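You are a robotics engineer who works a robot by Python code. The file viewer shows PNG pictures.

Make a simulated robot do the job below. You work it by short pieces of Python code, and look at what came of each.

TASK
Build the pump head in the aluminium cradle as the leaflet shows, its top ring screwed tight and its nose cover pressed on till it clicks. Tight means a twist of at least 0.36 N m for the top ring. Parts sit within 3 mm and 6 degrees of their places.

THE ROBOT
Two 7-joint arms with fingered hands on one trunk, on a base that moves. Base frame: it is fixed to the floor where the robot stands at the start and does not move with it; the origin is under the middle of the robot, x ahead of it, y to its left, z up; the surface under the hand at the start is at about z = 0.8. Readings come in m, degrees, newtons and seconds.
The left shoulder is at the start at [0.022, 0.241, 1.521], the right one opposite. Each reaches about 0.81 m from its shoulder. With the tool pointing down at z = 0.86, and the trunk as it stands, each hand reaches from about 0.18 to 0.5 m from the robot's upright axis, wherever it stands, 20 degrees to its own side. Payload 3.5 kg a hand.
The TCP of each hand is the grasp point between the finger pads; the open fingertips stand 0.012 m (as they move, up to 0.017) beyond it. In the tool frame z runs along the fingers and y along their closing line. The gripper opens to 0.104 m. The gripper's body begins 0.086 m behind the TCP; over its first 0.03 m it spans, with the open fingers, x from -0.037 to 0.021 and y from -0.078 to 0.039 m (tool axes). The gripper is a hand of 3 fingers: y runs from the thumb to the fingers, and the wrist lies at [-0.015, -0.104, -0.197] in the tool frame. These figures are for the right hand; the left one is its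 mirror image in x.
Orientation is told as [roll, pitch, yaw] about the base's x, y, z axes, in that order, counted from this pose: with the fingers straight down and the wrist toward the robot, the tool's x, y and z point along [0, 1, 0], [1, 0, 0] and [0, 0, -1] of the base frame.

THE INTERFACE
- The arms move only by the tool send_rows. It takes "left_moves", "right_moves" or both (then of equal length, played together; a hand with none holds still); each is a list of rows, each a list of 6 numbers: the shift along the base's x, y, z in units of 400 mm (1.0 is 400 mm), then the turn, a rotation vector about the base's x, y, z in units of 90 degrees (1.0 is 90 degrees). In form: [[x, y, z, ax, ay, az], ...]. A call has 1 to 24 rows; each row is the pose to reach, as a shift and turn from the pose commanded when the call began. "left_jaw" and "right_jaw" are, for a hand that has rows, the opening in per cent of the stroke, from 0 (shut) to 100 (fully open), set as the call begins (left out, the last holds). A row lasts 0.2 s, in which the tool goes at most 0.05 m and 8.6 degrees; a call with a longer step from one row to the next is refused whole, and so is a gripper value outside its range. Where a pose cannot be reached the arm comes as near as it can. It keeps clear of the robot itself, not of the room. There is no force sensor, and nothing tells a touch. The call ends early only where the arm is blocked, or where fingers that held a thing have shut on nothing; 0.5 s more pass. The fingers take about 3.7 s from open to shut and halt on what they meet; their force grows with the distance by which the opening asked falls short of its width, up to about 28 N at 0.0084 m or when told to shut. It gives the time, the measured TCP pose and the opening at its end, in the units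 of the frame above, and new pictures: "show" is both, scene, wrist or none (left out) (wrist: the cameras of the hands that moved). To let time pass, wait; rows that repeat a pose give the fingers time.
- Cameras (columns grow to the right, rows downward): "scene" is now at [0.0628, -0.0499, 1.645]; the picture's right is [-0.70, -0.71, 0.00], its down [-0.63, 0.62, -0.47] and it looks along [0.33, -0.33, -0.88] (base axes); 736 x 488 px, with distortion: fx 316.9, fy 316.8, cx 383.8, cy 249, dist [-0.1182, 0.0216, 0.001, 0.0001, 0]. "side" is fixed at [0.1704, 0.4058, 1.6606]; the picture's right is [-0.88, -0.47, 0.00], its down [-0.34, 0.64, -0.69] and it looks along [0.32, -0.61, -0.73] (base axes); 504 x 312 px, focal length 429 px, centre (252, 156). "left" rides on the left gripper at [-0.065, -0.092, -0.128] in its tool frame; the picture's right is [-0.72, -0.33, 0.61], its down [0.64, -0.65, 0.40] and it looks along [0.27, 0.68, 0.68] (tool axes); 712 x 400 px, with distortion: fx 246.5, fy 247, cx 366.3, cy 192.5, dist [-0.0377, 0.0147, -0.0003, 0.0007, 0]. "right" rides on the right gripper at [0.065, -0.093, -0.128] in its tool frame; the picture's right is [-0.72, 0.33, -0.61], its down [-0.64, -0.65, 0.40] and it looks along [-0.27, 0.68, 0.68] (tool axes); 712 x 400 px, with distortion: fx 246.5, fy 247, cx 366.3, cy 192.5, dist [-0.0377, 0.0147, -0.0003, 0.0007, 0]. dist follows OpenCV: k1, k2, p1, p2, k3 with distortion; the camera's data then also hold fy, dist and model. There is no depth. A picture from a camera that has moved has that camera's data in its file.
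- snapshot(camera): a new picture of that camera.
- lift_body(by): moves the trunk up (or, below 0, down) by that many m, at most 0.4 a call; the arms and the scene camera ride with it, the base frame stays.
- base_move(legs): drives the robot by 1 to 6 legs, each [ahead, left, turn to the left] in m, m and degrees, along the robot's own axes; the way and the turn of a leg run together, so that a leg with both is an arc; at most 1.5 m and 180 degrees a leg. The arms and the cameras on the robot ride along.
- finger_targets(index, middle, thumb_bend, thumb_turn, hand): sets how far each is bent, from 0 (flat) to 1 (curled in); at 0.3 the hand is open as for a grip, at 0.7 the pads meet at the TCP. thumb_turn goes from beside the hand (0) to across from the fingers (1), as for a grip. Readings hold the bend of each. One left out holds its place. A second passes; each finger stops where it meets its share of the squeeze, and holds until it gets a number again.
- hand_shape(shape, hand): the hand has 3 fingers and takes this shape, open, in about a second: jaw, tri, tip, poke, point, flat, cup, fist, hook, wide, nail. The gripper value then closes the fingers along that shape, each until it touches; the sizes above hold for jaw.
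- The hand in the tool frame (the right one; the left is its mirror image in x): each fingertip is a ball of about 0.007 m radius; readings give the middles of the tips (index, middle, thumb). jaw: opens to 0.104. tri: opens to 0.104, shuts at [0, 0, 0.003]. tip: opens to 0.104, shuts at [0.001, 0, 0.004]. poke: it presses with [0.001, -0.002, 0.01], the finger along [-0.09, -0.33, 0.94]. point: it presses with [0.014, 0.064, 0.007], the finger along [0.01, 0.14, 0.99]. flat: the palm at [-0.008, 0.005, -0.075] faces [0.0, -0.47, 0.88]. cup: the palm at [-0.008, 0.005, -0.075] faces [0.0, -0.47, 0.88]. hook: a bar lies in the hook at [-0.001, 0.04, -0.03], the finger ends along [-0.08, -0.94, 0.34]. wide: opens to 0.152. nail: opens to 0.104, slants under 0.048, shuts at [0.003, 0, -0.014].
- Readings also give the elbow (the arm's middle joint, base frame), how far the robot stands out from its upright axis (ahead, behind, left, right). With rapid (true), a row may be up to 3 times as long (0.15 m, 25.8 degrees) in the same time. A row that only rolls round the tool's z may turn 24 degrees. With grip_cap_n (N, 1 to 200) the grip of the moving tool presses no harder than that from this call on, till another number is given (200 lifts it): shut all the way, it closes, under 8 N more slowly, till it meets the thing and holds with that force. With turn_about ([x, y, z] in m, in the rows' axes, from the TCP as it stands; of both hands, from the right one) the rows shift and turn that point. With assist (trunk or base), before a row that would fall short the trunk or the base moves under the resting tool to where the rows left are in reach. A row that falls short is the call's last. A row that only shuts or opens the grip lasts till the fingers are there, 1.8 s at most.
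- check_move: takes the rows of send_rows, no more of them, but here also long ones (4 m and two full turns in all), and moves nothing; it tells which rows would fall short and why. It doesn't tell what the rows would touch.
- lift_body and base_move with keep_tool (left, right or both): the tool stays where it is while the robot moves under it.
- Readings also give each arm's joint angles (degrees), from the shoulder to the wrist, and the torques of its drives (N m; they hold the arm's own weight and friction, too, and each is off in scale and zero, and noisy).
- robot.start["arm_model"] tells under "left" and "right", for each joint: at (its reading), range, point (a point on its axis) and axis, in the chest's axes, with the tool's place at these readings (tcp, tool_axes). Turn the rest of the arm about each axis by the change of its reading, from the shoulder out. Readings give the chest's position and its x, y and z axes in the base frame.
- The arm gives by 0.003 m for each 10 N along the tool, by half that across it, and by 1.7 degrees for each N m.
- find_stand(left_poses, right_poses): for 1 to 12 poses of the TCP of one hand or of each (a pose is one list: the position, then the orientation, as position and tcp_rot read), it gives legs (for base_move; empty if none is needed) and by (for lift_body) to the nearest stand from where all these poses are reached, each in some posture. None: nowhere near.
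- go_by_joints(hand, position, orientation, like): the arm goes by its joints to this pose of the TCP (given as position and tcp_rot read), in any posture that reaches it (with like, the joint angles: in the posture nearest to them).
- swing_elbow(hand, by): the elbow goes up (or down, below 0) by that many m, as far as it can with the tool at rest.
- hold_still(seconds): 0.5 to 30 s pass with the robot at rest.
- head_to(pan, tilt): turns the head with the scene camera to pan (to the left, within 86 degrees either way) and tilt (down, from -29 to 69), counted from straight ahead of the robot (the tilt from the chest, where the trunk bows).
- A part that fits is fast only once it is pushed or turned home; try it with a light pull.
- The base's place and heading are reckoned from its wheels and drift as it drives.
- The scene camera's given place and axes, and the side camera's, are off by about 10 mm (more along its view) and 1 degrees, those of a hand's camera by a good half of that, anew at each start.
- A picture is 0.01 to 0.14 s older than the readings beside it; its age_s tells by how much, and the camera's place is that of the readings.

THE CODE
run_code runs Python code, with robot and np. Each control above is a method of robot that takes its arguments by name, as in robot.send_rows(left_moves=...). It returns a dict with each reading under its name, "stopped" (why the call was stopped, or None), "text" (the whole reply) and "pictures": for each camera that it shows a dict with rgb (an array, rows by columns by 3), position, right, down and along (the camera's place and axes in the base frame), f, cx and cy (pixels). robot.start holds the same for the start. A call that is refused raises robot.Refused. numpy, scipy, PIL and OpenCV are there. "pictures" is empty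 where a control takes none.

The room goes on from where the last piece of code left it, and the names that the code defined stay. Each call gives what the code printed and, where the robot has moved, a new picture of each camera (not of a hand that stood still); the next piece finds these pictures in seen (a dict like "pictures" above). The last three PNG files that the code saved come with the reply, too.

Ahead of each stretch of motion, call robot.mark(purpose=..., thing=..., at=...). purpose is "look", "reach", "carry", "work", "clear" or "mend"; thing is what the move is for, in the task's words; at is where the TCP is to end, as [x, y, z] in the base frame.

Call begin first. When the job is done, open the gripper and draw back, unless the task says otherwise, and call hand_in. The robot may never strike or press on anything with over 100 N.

Request:
begin()

```text
The code runs in /workdir/runs/start0.
time_s: 0.0
left_position: [0.2816, -0.0388, 1.0477]
left_tcp_rot: [0.0, 0.0, -0.1]
left_grip_width: 0.1033
left_shape: jaw
left_bend: [0.3, 0.3, 0.3, 0.97]
left_fingertips: [[-0.0062, 0.058, 0.0028], [0.0115, 0.0595, 0.0047], [-0.0003, -0.059, 0.0018]]
left_joint angles: [8.0, 4.2, -67.7, 101.5, -25.4, -86.2, 67.1]
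left_joint torques: [3.95, -5.46, 1.46, 7.07, -0.55, 0.24, 0.07]
left_elbow: [0.0742, 0.2359, 1.2218]
right_position: [0.3953, -0.4108, 1.0763]
right_tcp_rot: [0.1, 0.0, 0.0]
right_grip_width: 0.1037
right_shape: jaw
right_bend: [0.3, 0.3, 0.3, 0.97]
right_fingertips: [[0.0063, 0.0571, 0.0029], [-0.0113, 0.0587, 0.004], [-0.0002, -0.0584, 0.002]]
right_joint angles: [-9.0, 48.6, -5.2, 101.8, 36.7, -48.9, 16.3]
right_joint torques: [3.48, 11.6, 5.39, 4.7, -0.09, 0.49, -0.2]
right_elbow: [0.0176, -0.4632, 1.3175]
trunk travel left (down, up): [-0.615, 0.139]
robot x, y, heading: [-0.0013, 0.0015, -0.1]
stands out: [0.471, 0.24, 0.305, 0.536]
chest position: [0.0013, -0.0008, 1.5212]
chest axes: [[1.0, 0.0, -0.0043], [0.0, 1.0, 0.0], [0.0043, 0.0, 1.0]]
head pan, tilt: [-44.5, 62.1]
at 0 s; pictures: scene, right, left, side
```

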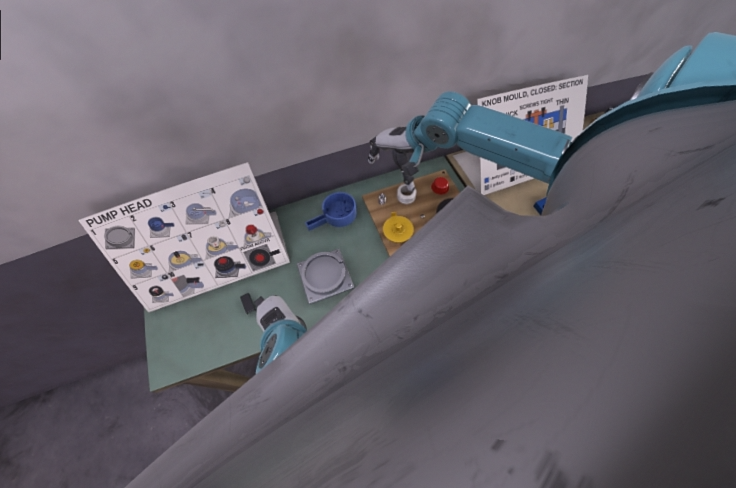

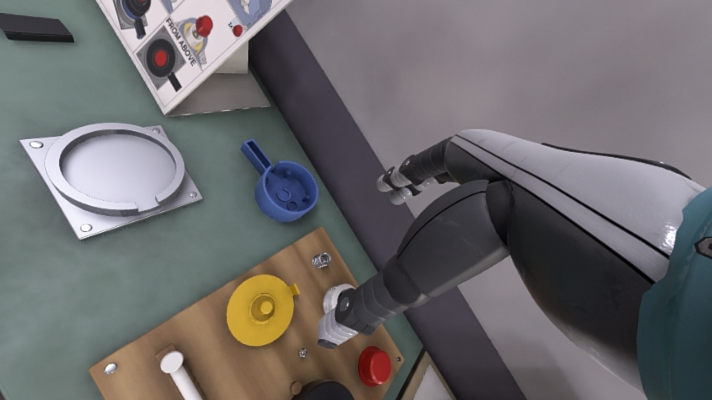

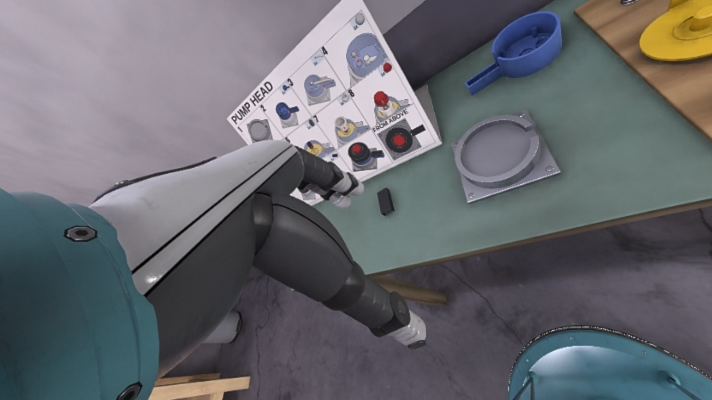

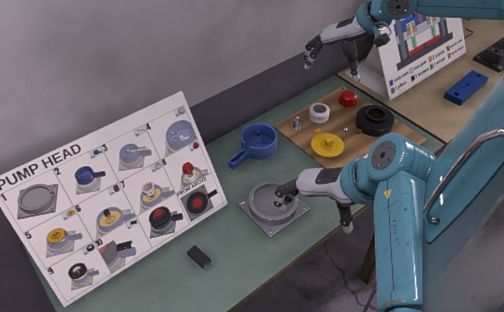

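```python
from PIL import Image
import cv2, os
print(robot.start.keys())
P=robot.start['pictures']
for k,v in P.items():
    print(k,{a:(b if a!='rgb' else b.shape) for a,b in v.items()})
def crop(p,x0,y0,x1,y1,s,name):
    im=p['rgb'] if isinstance(p,dict) else p
    c=im[y0:y1,x0:x1]
    c=cv2.resize(c,None,fx=s,fy=s,interpolation=cv2.INTER_CUBIC)
    Image.fromarray(c).save(name)
crop(P['side'],0,80,240,312,5,'a.png')
crop(P['scene'],70,150,300,320,6,'b.png')
crop(P['left'],220,0,450,210,5,'c.png')
print(robot.start['arm_model'])
print(os.listdir('.'))
```

```text
dict_keys(['stopped', 'text', 'time_s', 'left_position', 'left_tcp_rot', 'left_grip_width', 'left_shape', 'left_bend', 'left_fingertips', 'left_joint angles', 'left_joint torques', 'left_elbow', 'right_position', 'right_tcp_rot', 'right_grip_width', 'right_shape', 'right_bend', 'right_fingertips', 'right_joint angles', 'right_joint torques', 'right_elbow', 'trunk travel left (down, up)', 'robot x, y, heading', 'stands out', 'chest position', 'chest axes', 'head pan, tilt', 'pictures', 'arm_model'])
scene {'position': array([ 0.0628, -0.0499,  1.645 ]), 'right': array([-0.7004, -0.7138,  0.    ]), 'down': array([-0.631 ,  0.6192, -0.4674]), 'along': array([ 0.3336, -0.3273, -0.8841]), 'f': 316.9, 'cx': 383.8, 'cy': 249.0, 'fy': 316.8, 'dist': array([-1.182e-01,  2.160e-02,  1.000e-03,  1.000e-04,  0.000e+00]), 'model': 'radial', 'age_s': 0.099, 'rgb': (488, 736, 3)}
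right {'position': array([ 0.3043, -0.3454,  1.2046]), 'right': array([ 0.3277, -0.7192,  0.6128]), 'down': array([-0.6521, -0.6414, -0.4041]), 'along': array([ 0.6836, -0.2672, -0.6791]), 'f': 246.5, 'cx': 366.3, 'cy': 192.5, 'fy': 247.0, 'dist': array([-0.0377,  0.0147, -0.0003,  0.0007,  0.    ]), 'model': 'radial', 'age_s': 0.112, 'rgb': (400, 712, 3)}
left {'position': array([ 0.1883, -0.1035,  1.1756]), 'right': array([-0.3265, -0.7196, -0.6128]), 'down': array([-0.6535,  0.6403, -0.4037]), 'along': array([ 0.6829,  0.2686, -0.6793]), 'f': 246.5, 'cx': 366.3, 'cy': 192.5, 'fy': 247.0, 'dist': array([-0.0377,  0.0147, -0.0003,  0.0007,  0.    ]), 'model': 'radial', 'age_s': 0.117, 'rgb': (400, 712, 3)}
side {'position': array([0.1704, 0.4058, 1.6606]), 'right': array([-0.8826, -0.4701,  0.    ]), 'down': array([-0.3421,  0.6423, -0.6859]), 'along': array([ 0.3225, -0.6054, -0.7277]), 'f': 428.6, 'cx': 252.0, 'cy': 156.0, 'age_s': 0.131, 'rgb': (312, 504, 3)}
{'left': {'at': [7.99, 4.15, -67.74, 101.47, -25.4, -86.25, 67.06], 'range': [[-66.0, 170.0], [-23.0, 147.0], [-147.0, 147.0], [2.0, 144.0], [-164.0, 164.0], [-115.0, 115.0], [-172.0, 172.0]], 'point': [[0.02, 0.1735, 0.0], [0.02, 0.2405, 0.0], [0.0325, 0.2471, -0.0894], [0.0729, 0.2358, -0.2983], [0.1101, 0.1507, -0.3099], [0.1762, -0.0233, -0.2752], [0.2094, -0.0233, -0.319]], 'axis': [[0.0, -1.0, 0.0], [0.9903, 0.0, 0.1391], [-0.1387, -0.0724, 0.9877], [-0.9127, -0.3778, -0.1559], [-0.3491, 0.919, -0.1829], [-0.7334, -0.3895, -0.5571], [-0.6049, -0.0001, 0.7963]], 'slides': [False, False, False, False, False, False, False], 'tcp': [0.2814, -0.0383, -0.4721], 'tool_axes': [[0.0002, 1.0, 0.0002], [1.0, -0.0002, 0.0038], [0.0038, 0.0002, -1.0]]}, 'right': {'at': [-9.05, 48.63, -5.24, 101.8, 36.71, -48.9, 16.33],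 'range': [[-66.0, 170.0], [-23.0, 147.0], [-147.0, 147.0], [2.0, 144.0], [-164.0, 164.0], [-115.0, 115.0], [-172.0, 172.0]], 'point': [[0.02, -0.1735, 0.0], [0.02, -0.2405, 0.0], [0.0106, -0.3084, -0.0591], [0.0166, -0.4651, -0.2033], [0.1061, -0.4669, -0.2306], [0.2904, -0.4267, -0.2469], [0.3236, -0.4267, -0.2907]], 'axis': [[0.0, -1.0, 0.0], [-0.9876, 0.0, 0.1572], [-0.1039, -0.7505, -0.6527], [0.2077, -0.6582, 0.7237], [0.9734, 0.2126, -0.086], [0.2246, -0.9593, 0.1709], [0.605, -0.0002, -0.7962]], 'slides': [False, False, False, False, False, False, False], 'tcp': [0.3956, -0.4117, -0.4437], 'tool_axes': [[-0.0008, 1.0, -0.0008], [1.0, 0.0008, 0.004], [0.004, -0.0008, -1.0]]}}
['now.json', '.link', '.new', 'a.png', '.mark', 'c.png', '.shown', 'printed.txt', 'pics', 'b.png']
at 0 s; pictures: a.png, b.png, c.png
```

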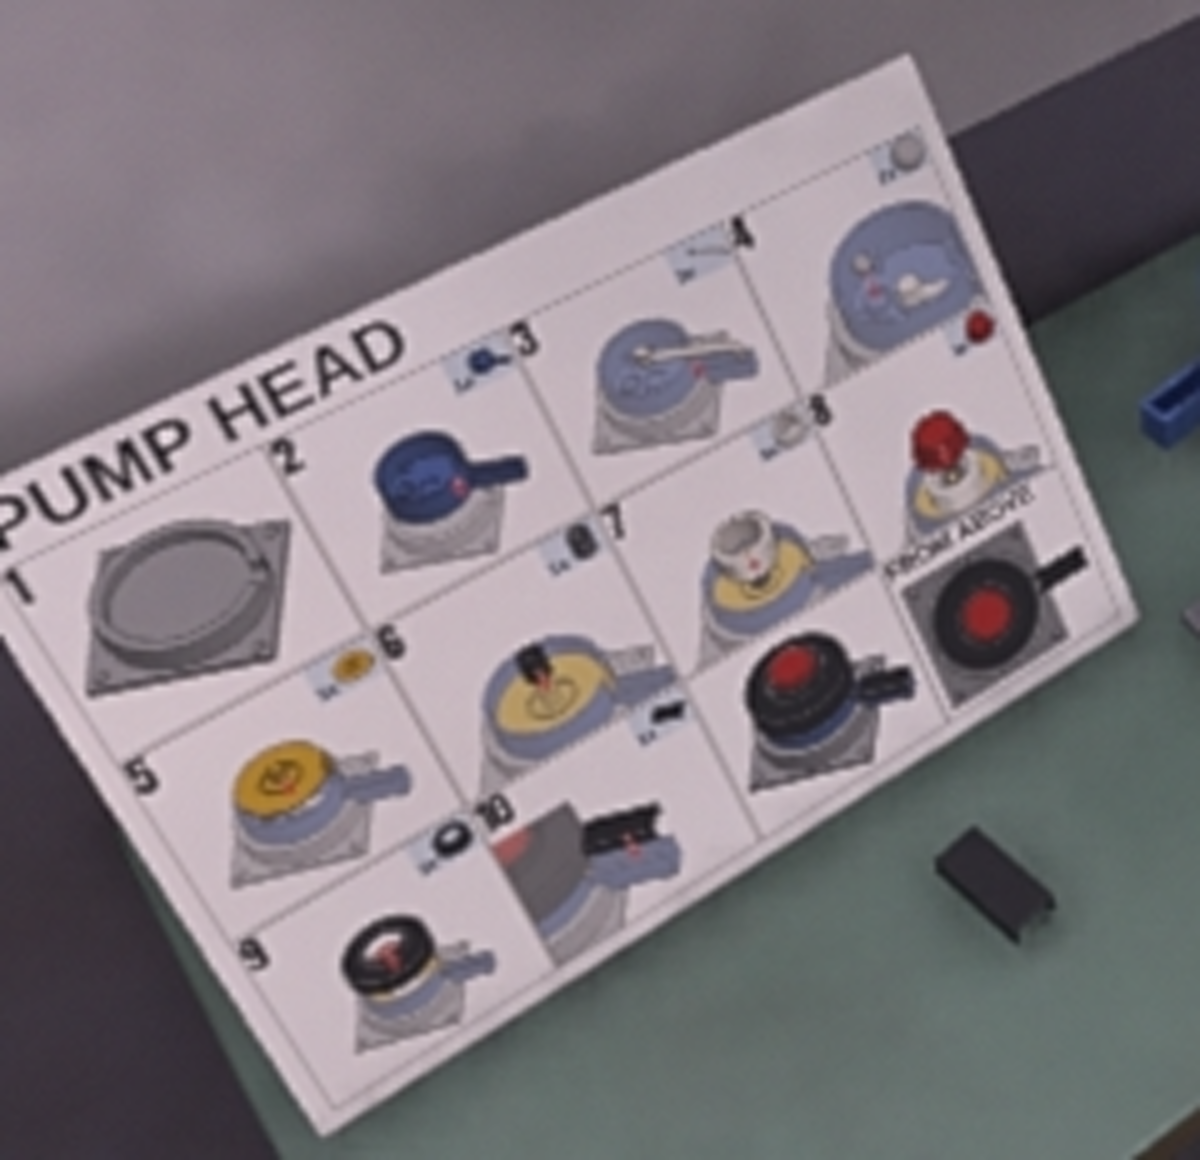

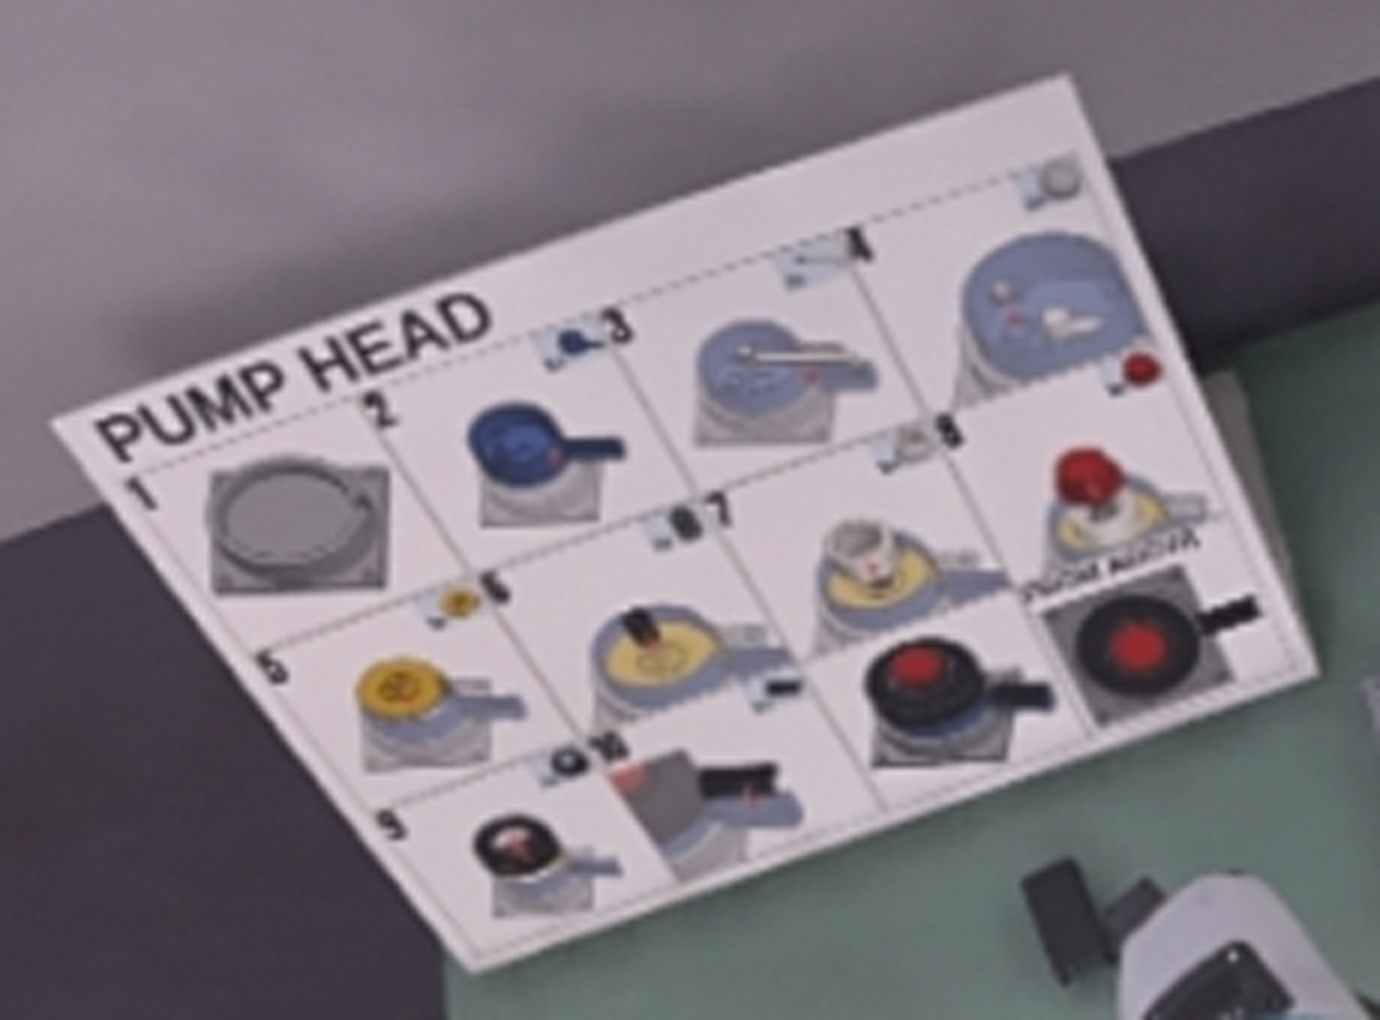

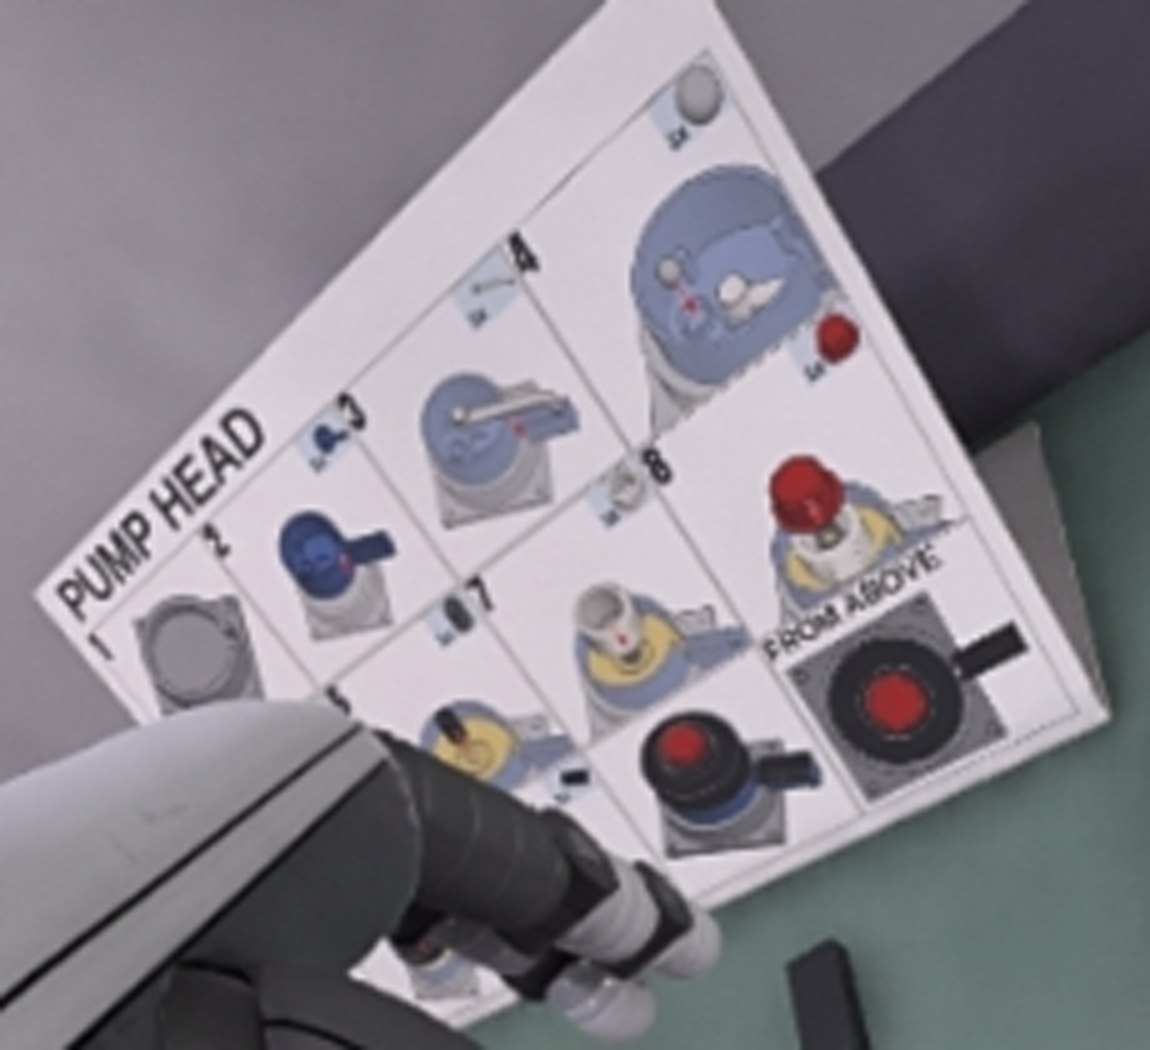

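```python
crop(P['side'],215,75,435,245,6,'a.png')
crop(P['scene'],285,150,485,310,7,'b.png')
crop(P['right'],80,120,440,400,4,'c.png')
print(os.listdir('pics'))
```

```text
['001_scene.png', '001_right.png', '000_scene.png', '000_left.json', '001_right.json', '000_left.png', '000_scene.json', '001_side.png', '001_side.json', '000_right.png', '001_left.png', '001_left.json', '000_side.json', '001_scene.json', '000_right.json', '000_side.png']
at 0 s; pictures: a.png, b.png, c.png
```

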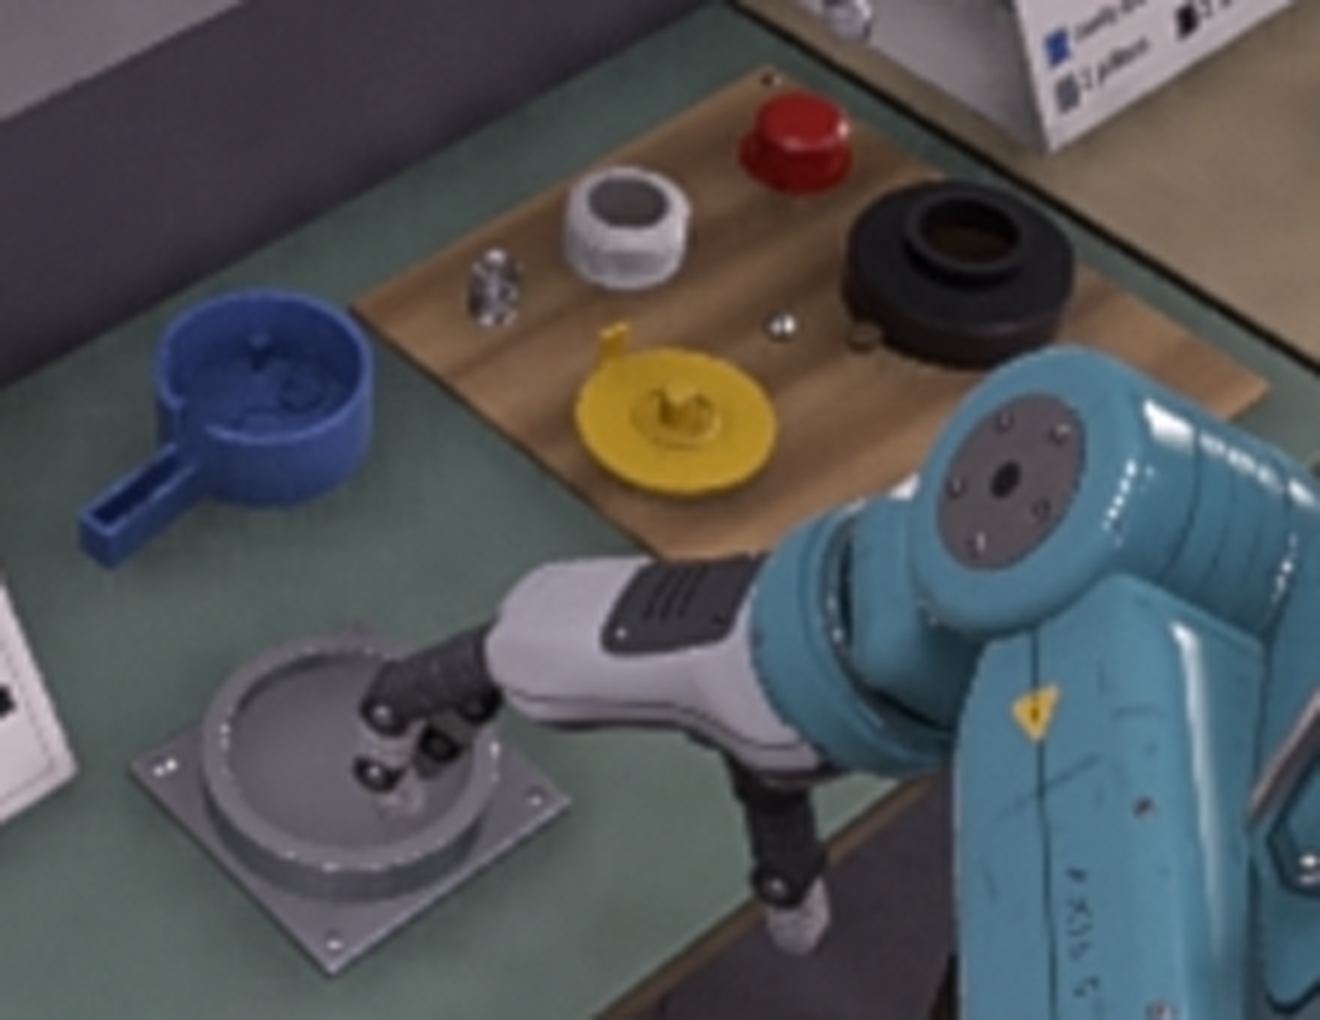

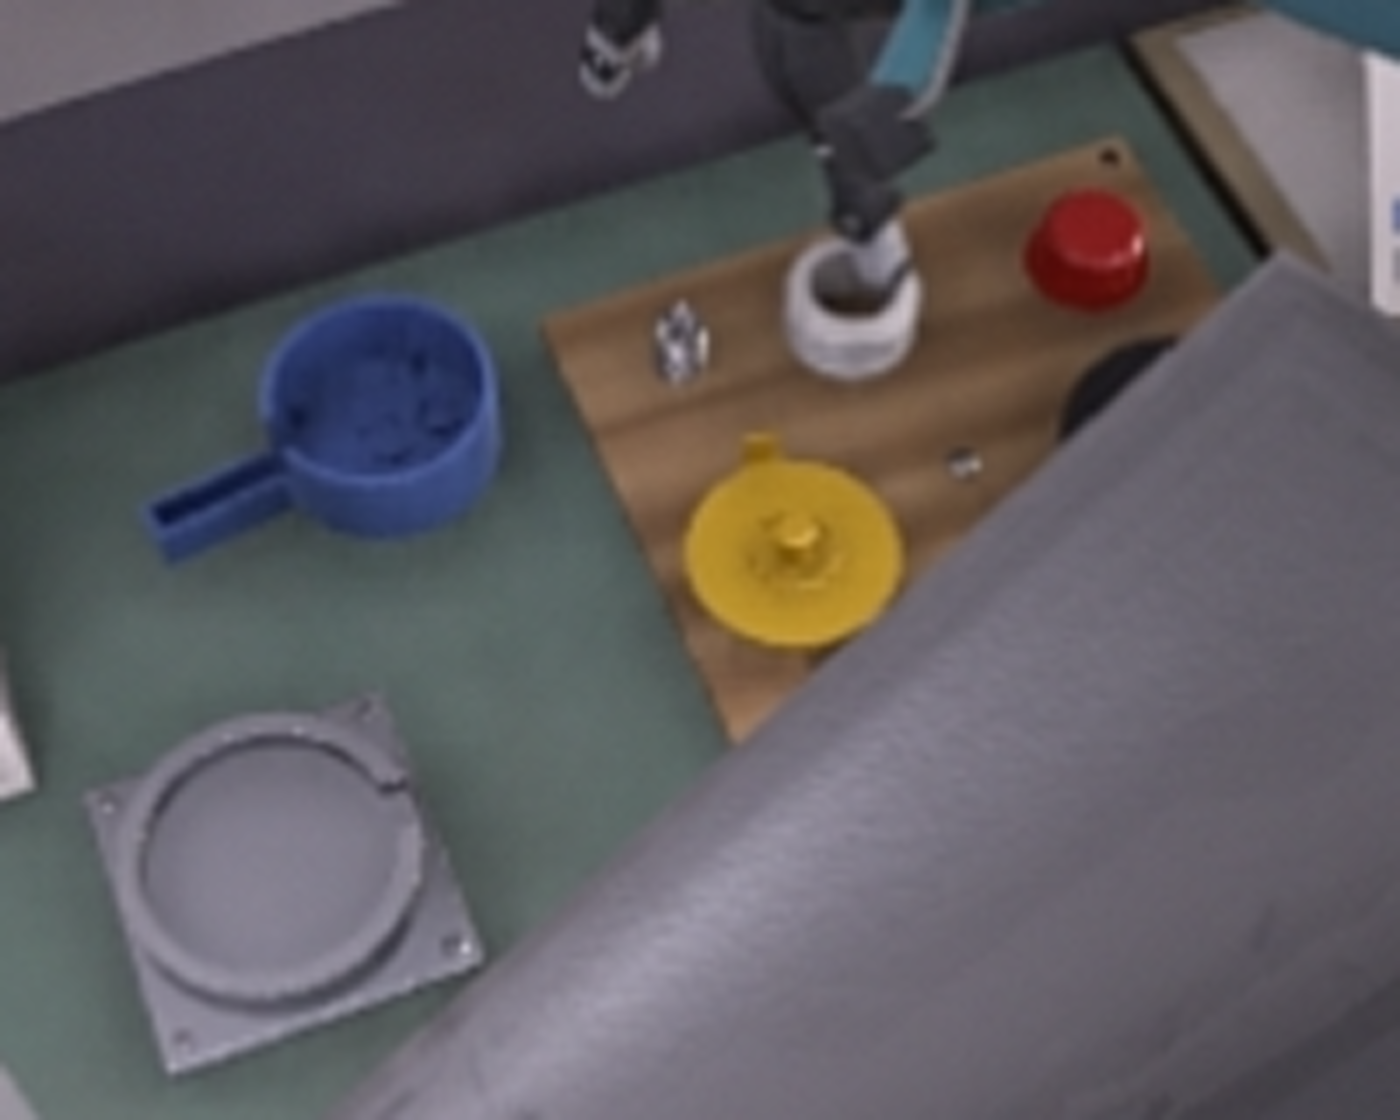

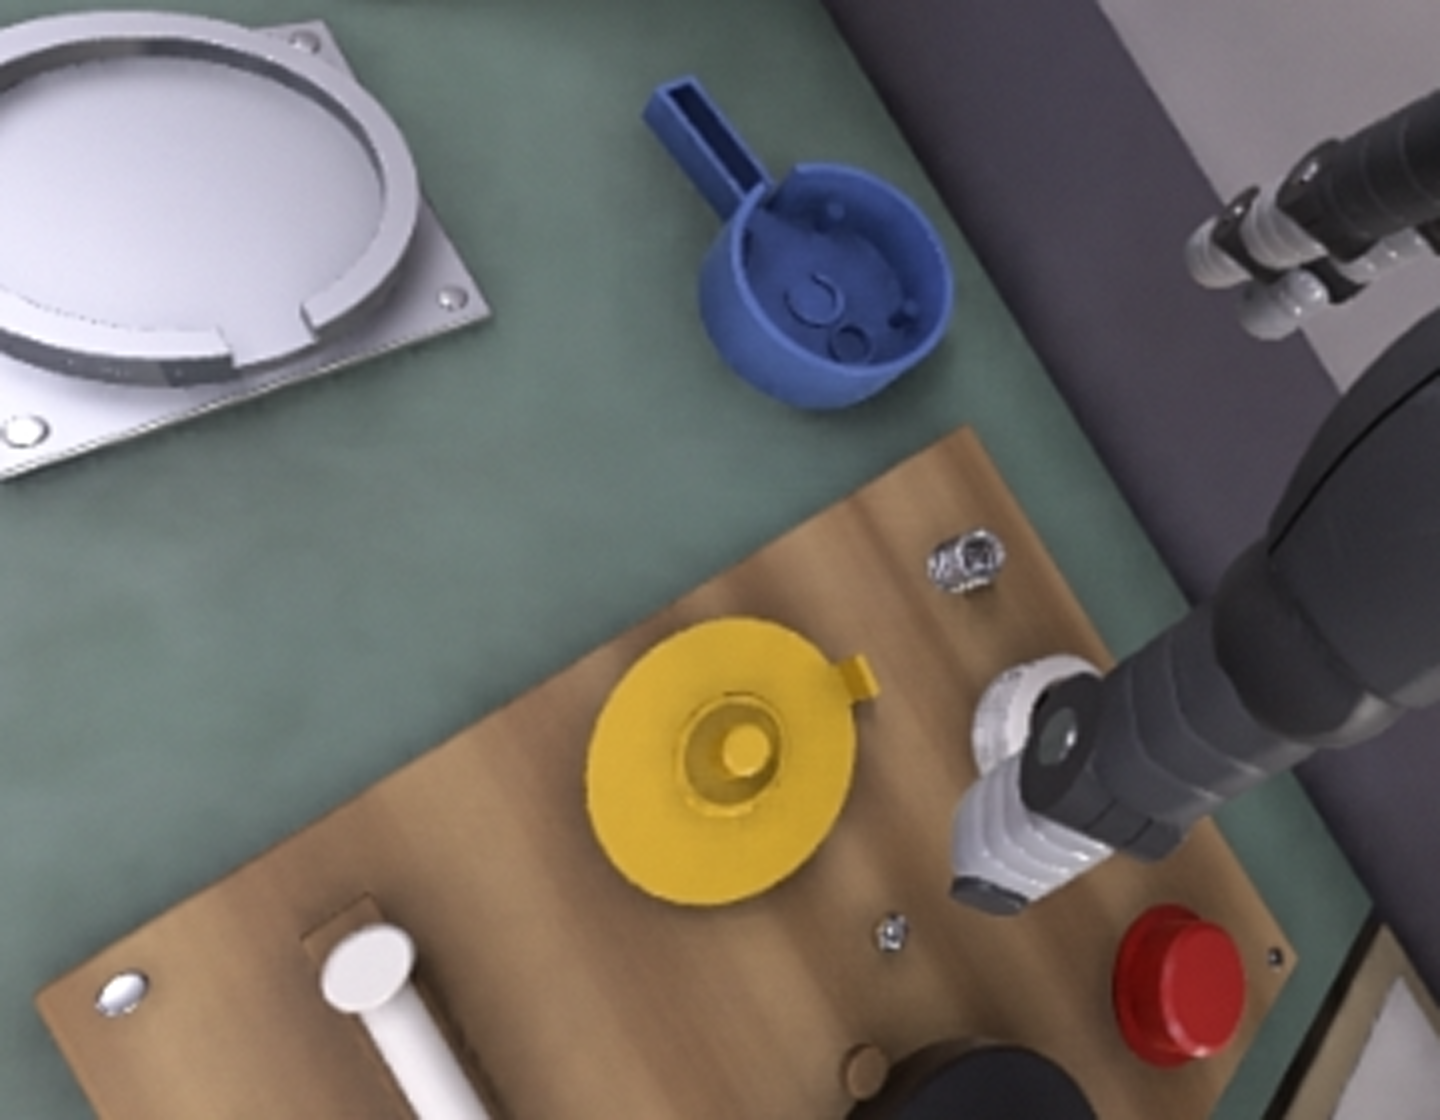

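```python
from scipy.spatial.transform import Rotation as Rot
from scipy.optimize import least_squares
np.set_printoptions(precision=4,suppress=True,linewidth=160)
def KD(p):
    K=np.array([[p['f'],0,p['cx']],[0,p.get('fy',p['f']),p['cy']],[0,0,1.]])
    D=np.array(p.get('dist',np.zeros(5)),float)
    return K,D
def RC(p):
    R=np.array([p['right'],p['down'],p['along']],float)
    u,s,vt=np.linalg.svd(R); return u@vt
def proj(p,X):
    X=np.atleast_2d(np.array(X,float)); K,D=KD(p)
    c=(X-np.array(p['position']))@RC(p).T
    x=c[:,0]/c[:,2]; y=c[:,1]/c[:,2]; r2=x*x+y*y
    k=1+D[0]*r2+D[1]*r2**2+D[4]*r2**3
    xd=x*k+2*D[2]*x*y+D[3]*(r2+2*x*x); yd=y*k+D[2]*(r2+2*y*y)+2*D[3]*x*y
    return np.c_[K[0,0]*xd+K[0,2],K[1,1]*yd+K[1,2]]
def ray(p,uv):
    K,D=KD(p); uv=np.atleast_2d(np.array(uv,float))
    n=cv2.undistortPointsIter(uv.reshape(-1,1,2),K,D,None,None,(3,100,1e-9)).reshape(-1,2)
    d=np.c_[n,np.ones(len(n))]@RC(p)
    return d/np.linalg.norm(d,axis=1)[:,None]
def onz(p,uv,z):
    d=ray(p,uv); o=np.array(p['position']); return o+d*((z-o[2])/d[:,2])[:,None]
def tri(obs):
    A=np.zeros((3,3)); b=np.zeros(3); L=[]
    for p,uv in obs:
        d=ray(p,uv)[0]; M=np.eye(3)-np.outer(d,d); A+=M; b+=M@np.array(p['position']); L.append((M,np.array(p['position'])))
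    X=np.linalg.solve(A,b)
    return X,[round(np.linalg.norm(M@(X-o))*1000,1) for M,o in L]
def ortho(p,z,x0,x1,y0,y1,res=0.0005,name=None,grid=0.05):
    xs=np.arange(x1,x0,-res); ys=np.arange(y1,y0,-res)
    Y,X=np.meshgrid(ys,xs)
    uv=proj(p,np.c_[X.ravel(),Y.ravel(),np.full(X.size,z)]).astype(np.float32)
    im=cv2.remap(p['rgb'],uv[:,0].reshape(X.shape),uv[:,1].reshape(X.shape),cv2.INTER_CUBIC)
    if grid:
        ov=im.copy()
        for gx in np.arange(np.ceil(x0/grid)*grid,x1,grid):
            r=int(round((x1-gx)/res)); cv2.line(ov,(0,r),(im.shape[1],r),(255,255,255),1)
        for gy in np.arange(np.ceil(y0/grid)*grid,y1,grid):
            c=int(round((y1-gy)/res)); cv2.line(ov,(c,0),(c,im.shape[0]),(255,255,255),1)
        im=cv2.addWeighted(im,0.75,ov,0.25,0)
        for gx in np.arange(np.ceil(x0/grid)*grid,x1,grid):
            r=int(round((x1-gx)/res)); cv2.putText(im,'%.3f'%gx,(2,r-2),0,0.4,(255,255,0),1)
        for gy in np.arange(np.ceil(y0/grid)*grid,y1,grid):
            c=int(round((y1-gy)/res)); cv2.putText(im,'%.3f'%gy,(c+2,12),0,0.4,(255,255,0),1)
    if name: Image.fromarray(im).save(name)
    return im
S,R0,L0,SD=P['scene'],P['right'],P['left'],P['side']
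# cradle corners
def s2(u,v): return ((u+.5)/7-.5+285,(v+.5)/7-.5+150)
def r2(u,v): return ((u+.5)/4-.5+80,(v+.5)/4-.5+120)
def d2(u,v): return ((u+.5)/6-.5+215,(v+.5)/6-.5+75)
print('far right',tri([(S,s2(378,692)),(R0,r2(491,312)),(L0,(526,111))]))
print('near right',tri([(S,s2(482,958)),(R0,(80,238)),(L0,(560,171)),(SD,d2(570,797))]))
print('near left',tri([(S,s2(172,1072)),(R0,(20,140)),(L0,(468,201)),(SD,d2(333,970))]))
print('board corner',tri([(S,s2(545,322)),(R0,r2(968,425)),(SD,d2(352,303))]))
print('board corner',tri([(S,s2(1118,137)),(R0,r2(1297,960)),(SD,d2(768,63))]))
print('ball',tri([(S,s2(963,463)),(R0,r2(891,932)),(SD,d2(782,325))]))
ortho(R0,0.8,0.15,0.7,-0.7,0.1,0.0006,'a.png')
ortho(S,0.8,0.15,0.7,-0.7,0.1,0.0006,'b.png')
ortho(L0,0.8,0.15,0.7,-0.6,0.2,0.0006,'c.png');
```

```text
far right (array([ 0.4734, -0.27  ,  0.7932]), [np.float64(8.4), np.float64(2.0), np.float64(7.4)])
near right (array([ 0.3476, -0.2189,  0.8063]), [np.float64(7.2), np.float64(2.2), np.float64(4.1), np.float64(5.3)])
near left (array([ 0.3983, -0.1006,  0.8034]), [np.float64(8.6), np.float64(3.1), np.float64(6.8), np.float64(6.2)])
board corner (array([ 0.5601, -0.449 ,  0.8061]), [np.float64(9.7), np.float64(3.4), np.float64(6.9)])
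board corner (array([ 0.4395, -0.7163,  0.817 ]), [np.float64(11.8), np.float64(6.3), np.float64(6.0)])
ball (array([ 0.3642, -0.5178,  0.8222]), [np.float64(8.9), np.float64(2.1), np.float64(7.3)])
at 0 s; pictures: a.png, b.png, c.png
```

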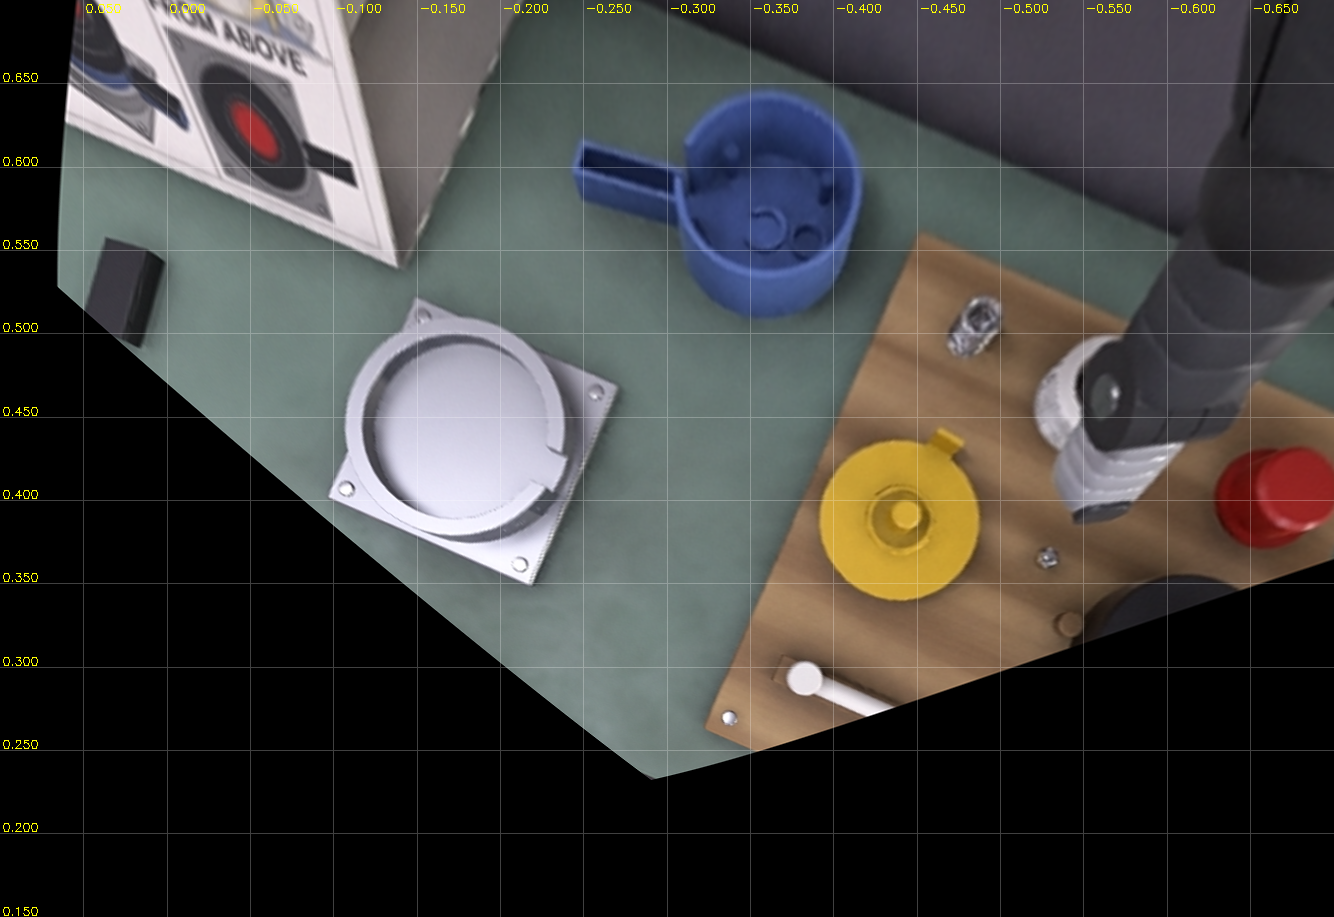

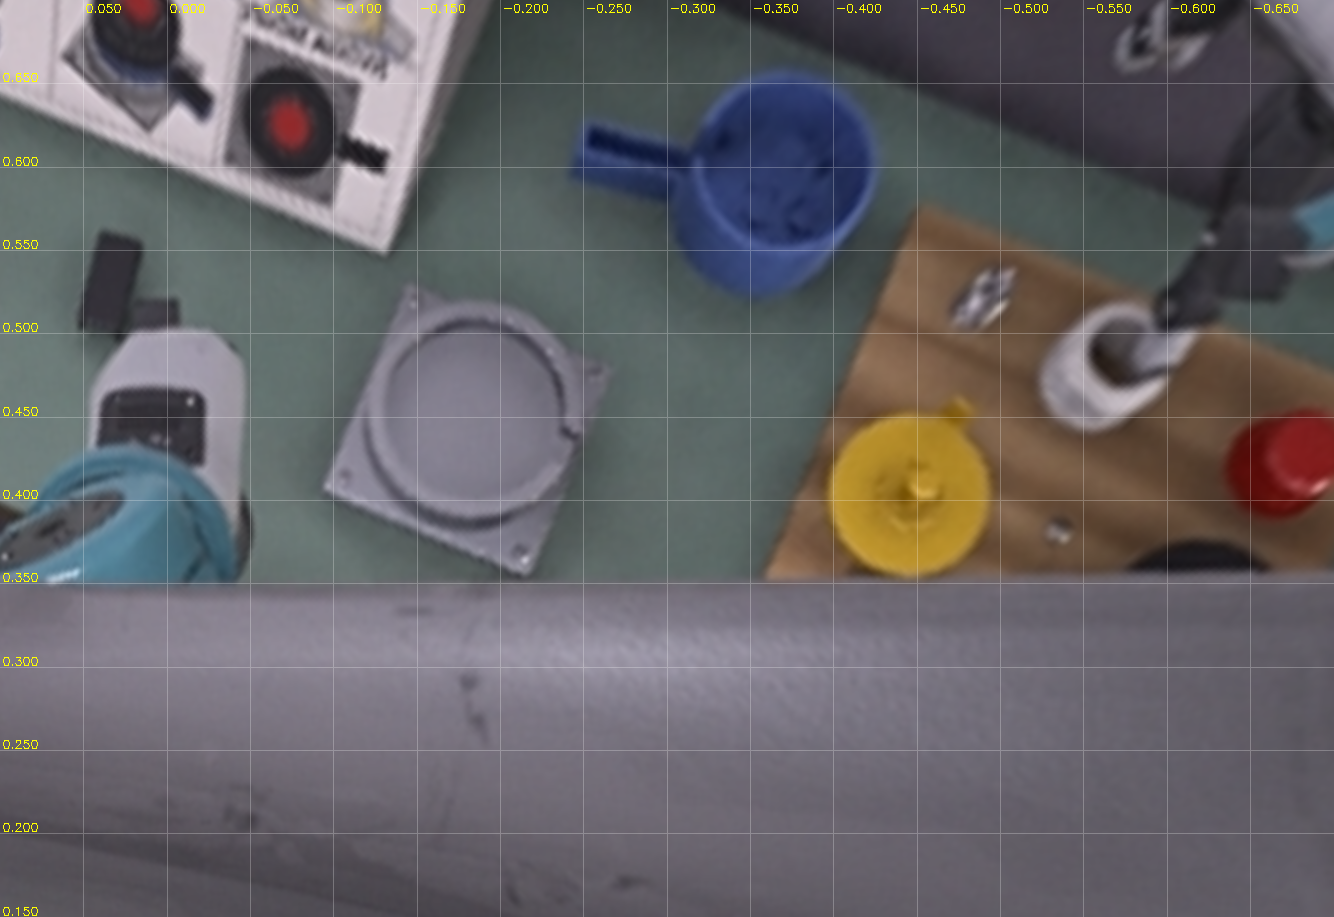

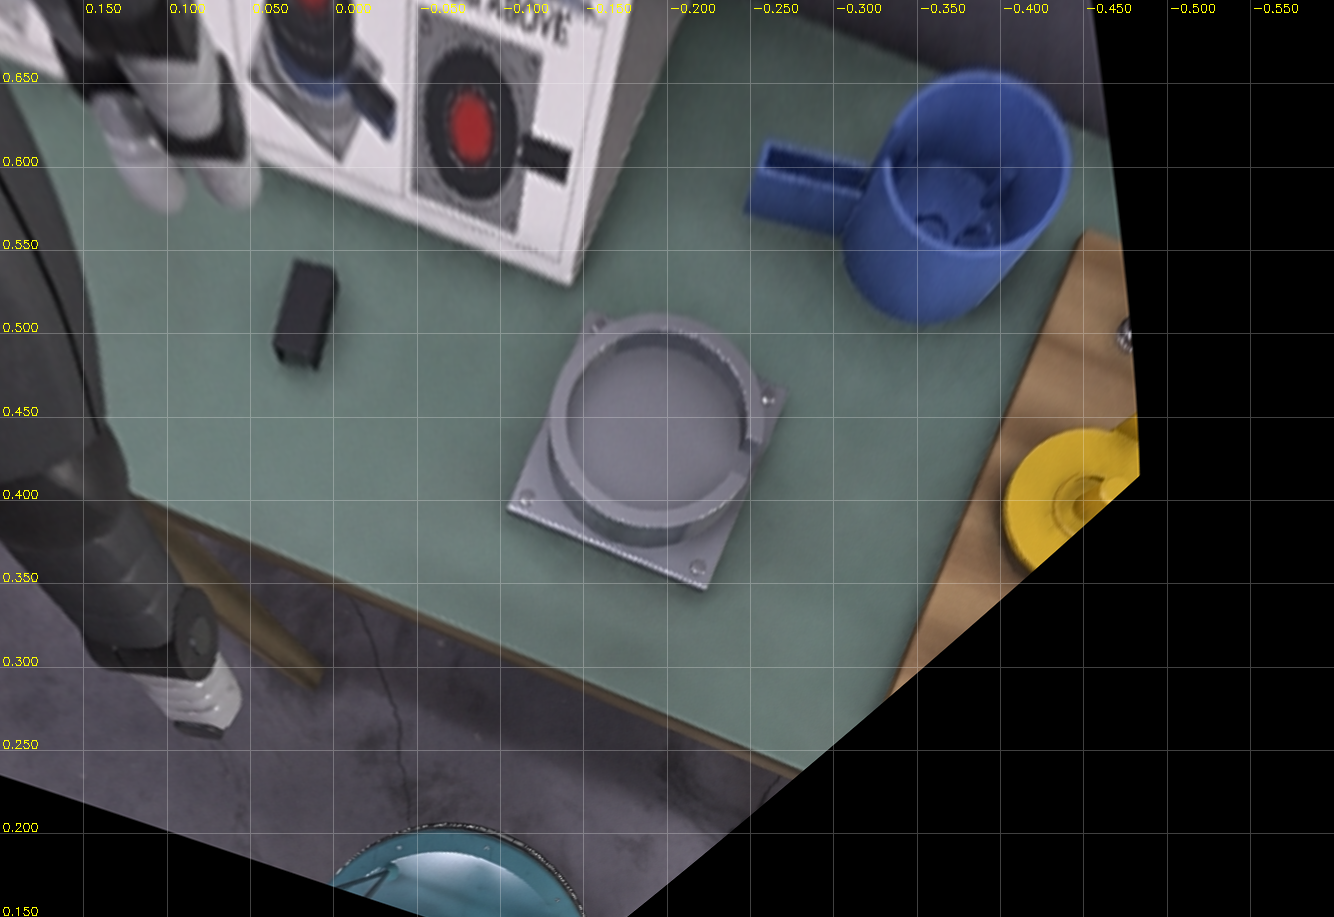

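```python
AM=robot.start['arm_model']
R_DOWN=np.array([[0,1,0],[1,0,0],[0,0,-1.]]).T
def rpy2R(rpy): return Rot.from_euler('xyz',rpy,degrees=True).as_matrix()@R_DOWN
def R2rpy(R): return Rot.from_matrix(R@R_DOWN.T).as_euler('xyz',degrees=True)
def fk(h,q,pts=False):
    m=AM[h]; T=np.eye(4); PP=[]
    for i in range(7):
        a=np.array(m['axis'][i]); a=a/np.linalg.norm(a); p=np.array(m['point'][i])
        PP.append(T[:3,:3]@p+T[:3,3])
        Ri=cv2.Rodrigues(a*np.radians(q[i]-m['at'][i]))[0]
        Ti=np.eye(4); Ti[:3,:3]=Ri; Ti[:3,3]=p-Ri@p; T=T@Ti
    pos=T[:3,:3]@np.array(m['tcp'])+T[:3,3]; R=T[:3,:3]@np.array(m['tool_axes']).T
    return (pos,R,np.array(PP)) if pts else (pos,R)
def ik(h,pos,R,chest,q0,CA=np.eye(3),w=0.002):
    pc=CA@(np.array(pos)-np.array(chest)); Rc=CA@R
    rg=np.array(AM[h]['range']); q0=np.clip(q0,rg[:,0]+3,rg[:,1]-3)
    def f(q):
        p,Rr=fk(h,q); return np.r_[(p-pc)*1000,np.degrees(cv2.Rodrigues(Rr@Rc.T)[0].ravel())*3,w*(q-q0)]
    r=least_squares(f,q0,bounds=(rg[:,0]+2,rg[:,1]-2),max_nfev=60)
    return r.x,np.linalg.norm(r.fun[:6])
for poses in ([[0.56,-0.35,0.83,0,0,-85]],[[0.56,-0.35,0.83,0,0,-60],[0.435,-0.185,0.84,0,0,110]],[[0.56,-0.35,0.83,0,0,-40],[0.435,-0.185,0.84,0,0,130]],[[0.56,-0.35,0.83,0,0,0]],
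   [[0.56,-0.35,0.83,0,0,-60],[0.435,-0.185,0.84,0,0,110],[0.4,-0.655,0.83,0,0,-30],[0.495,-0.478,0.83,0,0,-20],[0.27,-0.43,0.82,0,0,-23],[0.29,-0.6,0.83,0,0,-20],[0.435,-0.185,0.95,0,0,0]]):
    r=robot.find_stand(right_poses=poses); print(r['text'])
r=robot.find_stand(left_poses=[[0.51,0.025,0.81,0,0,-100],[0.405,-0.255,0.84,0,0,-23]]); print(r['text'])
print(robot.check_move(right_moves=[[(0.56-0.395)/.4,0.06/.4,(0.83-1.076)/.4,0,0,-60/90]])['text'])
print(robot.check_move(right_moves=[[(0.56-0.395)/.4,0.06/.4,(0.83-1.076)/.4,0,0,-85/90]])['text'])
print([m for m in dir(robot) if not m.startswith('_')])
```

```text
legs: []
by: -0.4
legs: []
by: -0.4
legs: []
by: -0.4
legs: []
by: -0.3
legs: []
by: -0.3
legs: [[0.075, -0.075, 0.0]]
by: -0.3
right hand would fall short: row 1 (row 1: the arm is stretched; short by 0.094 m and 18.0 degrees; the last pose is in reach with the trunk moved by -0.25 m; with assist the robot looks for a place from which the rows are in reach)
right fingertips at the last pose, as now bent (base frame): [[0.594, -0.399, 0.827], [0.58, -0.408, 0.826], [0.531, -0.301, 0.828]]
right hand would fall short: row 1 (row 1: the arm is stretched; short by 0.104 m and 30.0 degrees; the last pose is in reach with the trunk moved by -0.3 m; with assist the robot looks for a place from which the rows are in reach)
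right fingertips at the last pose, as now bent (base frame): [[0.571, -0.409, 0.827], [0.554, -0.411, 0.826], [0.555, -0.293, 0.828]]
['Refused', 'start']
at 0 s; pictures: scene, side
```

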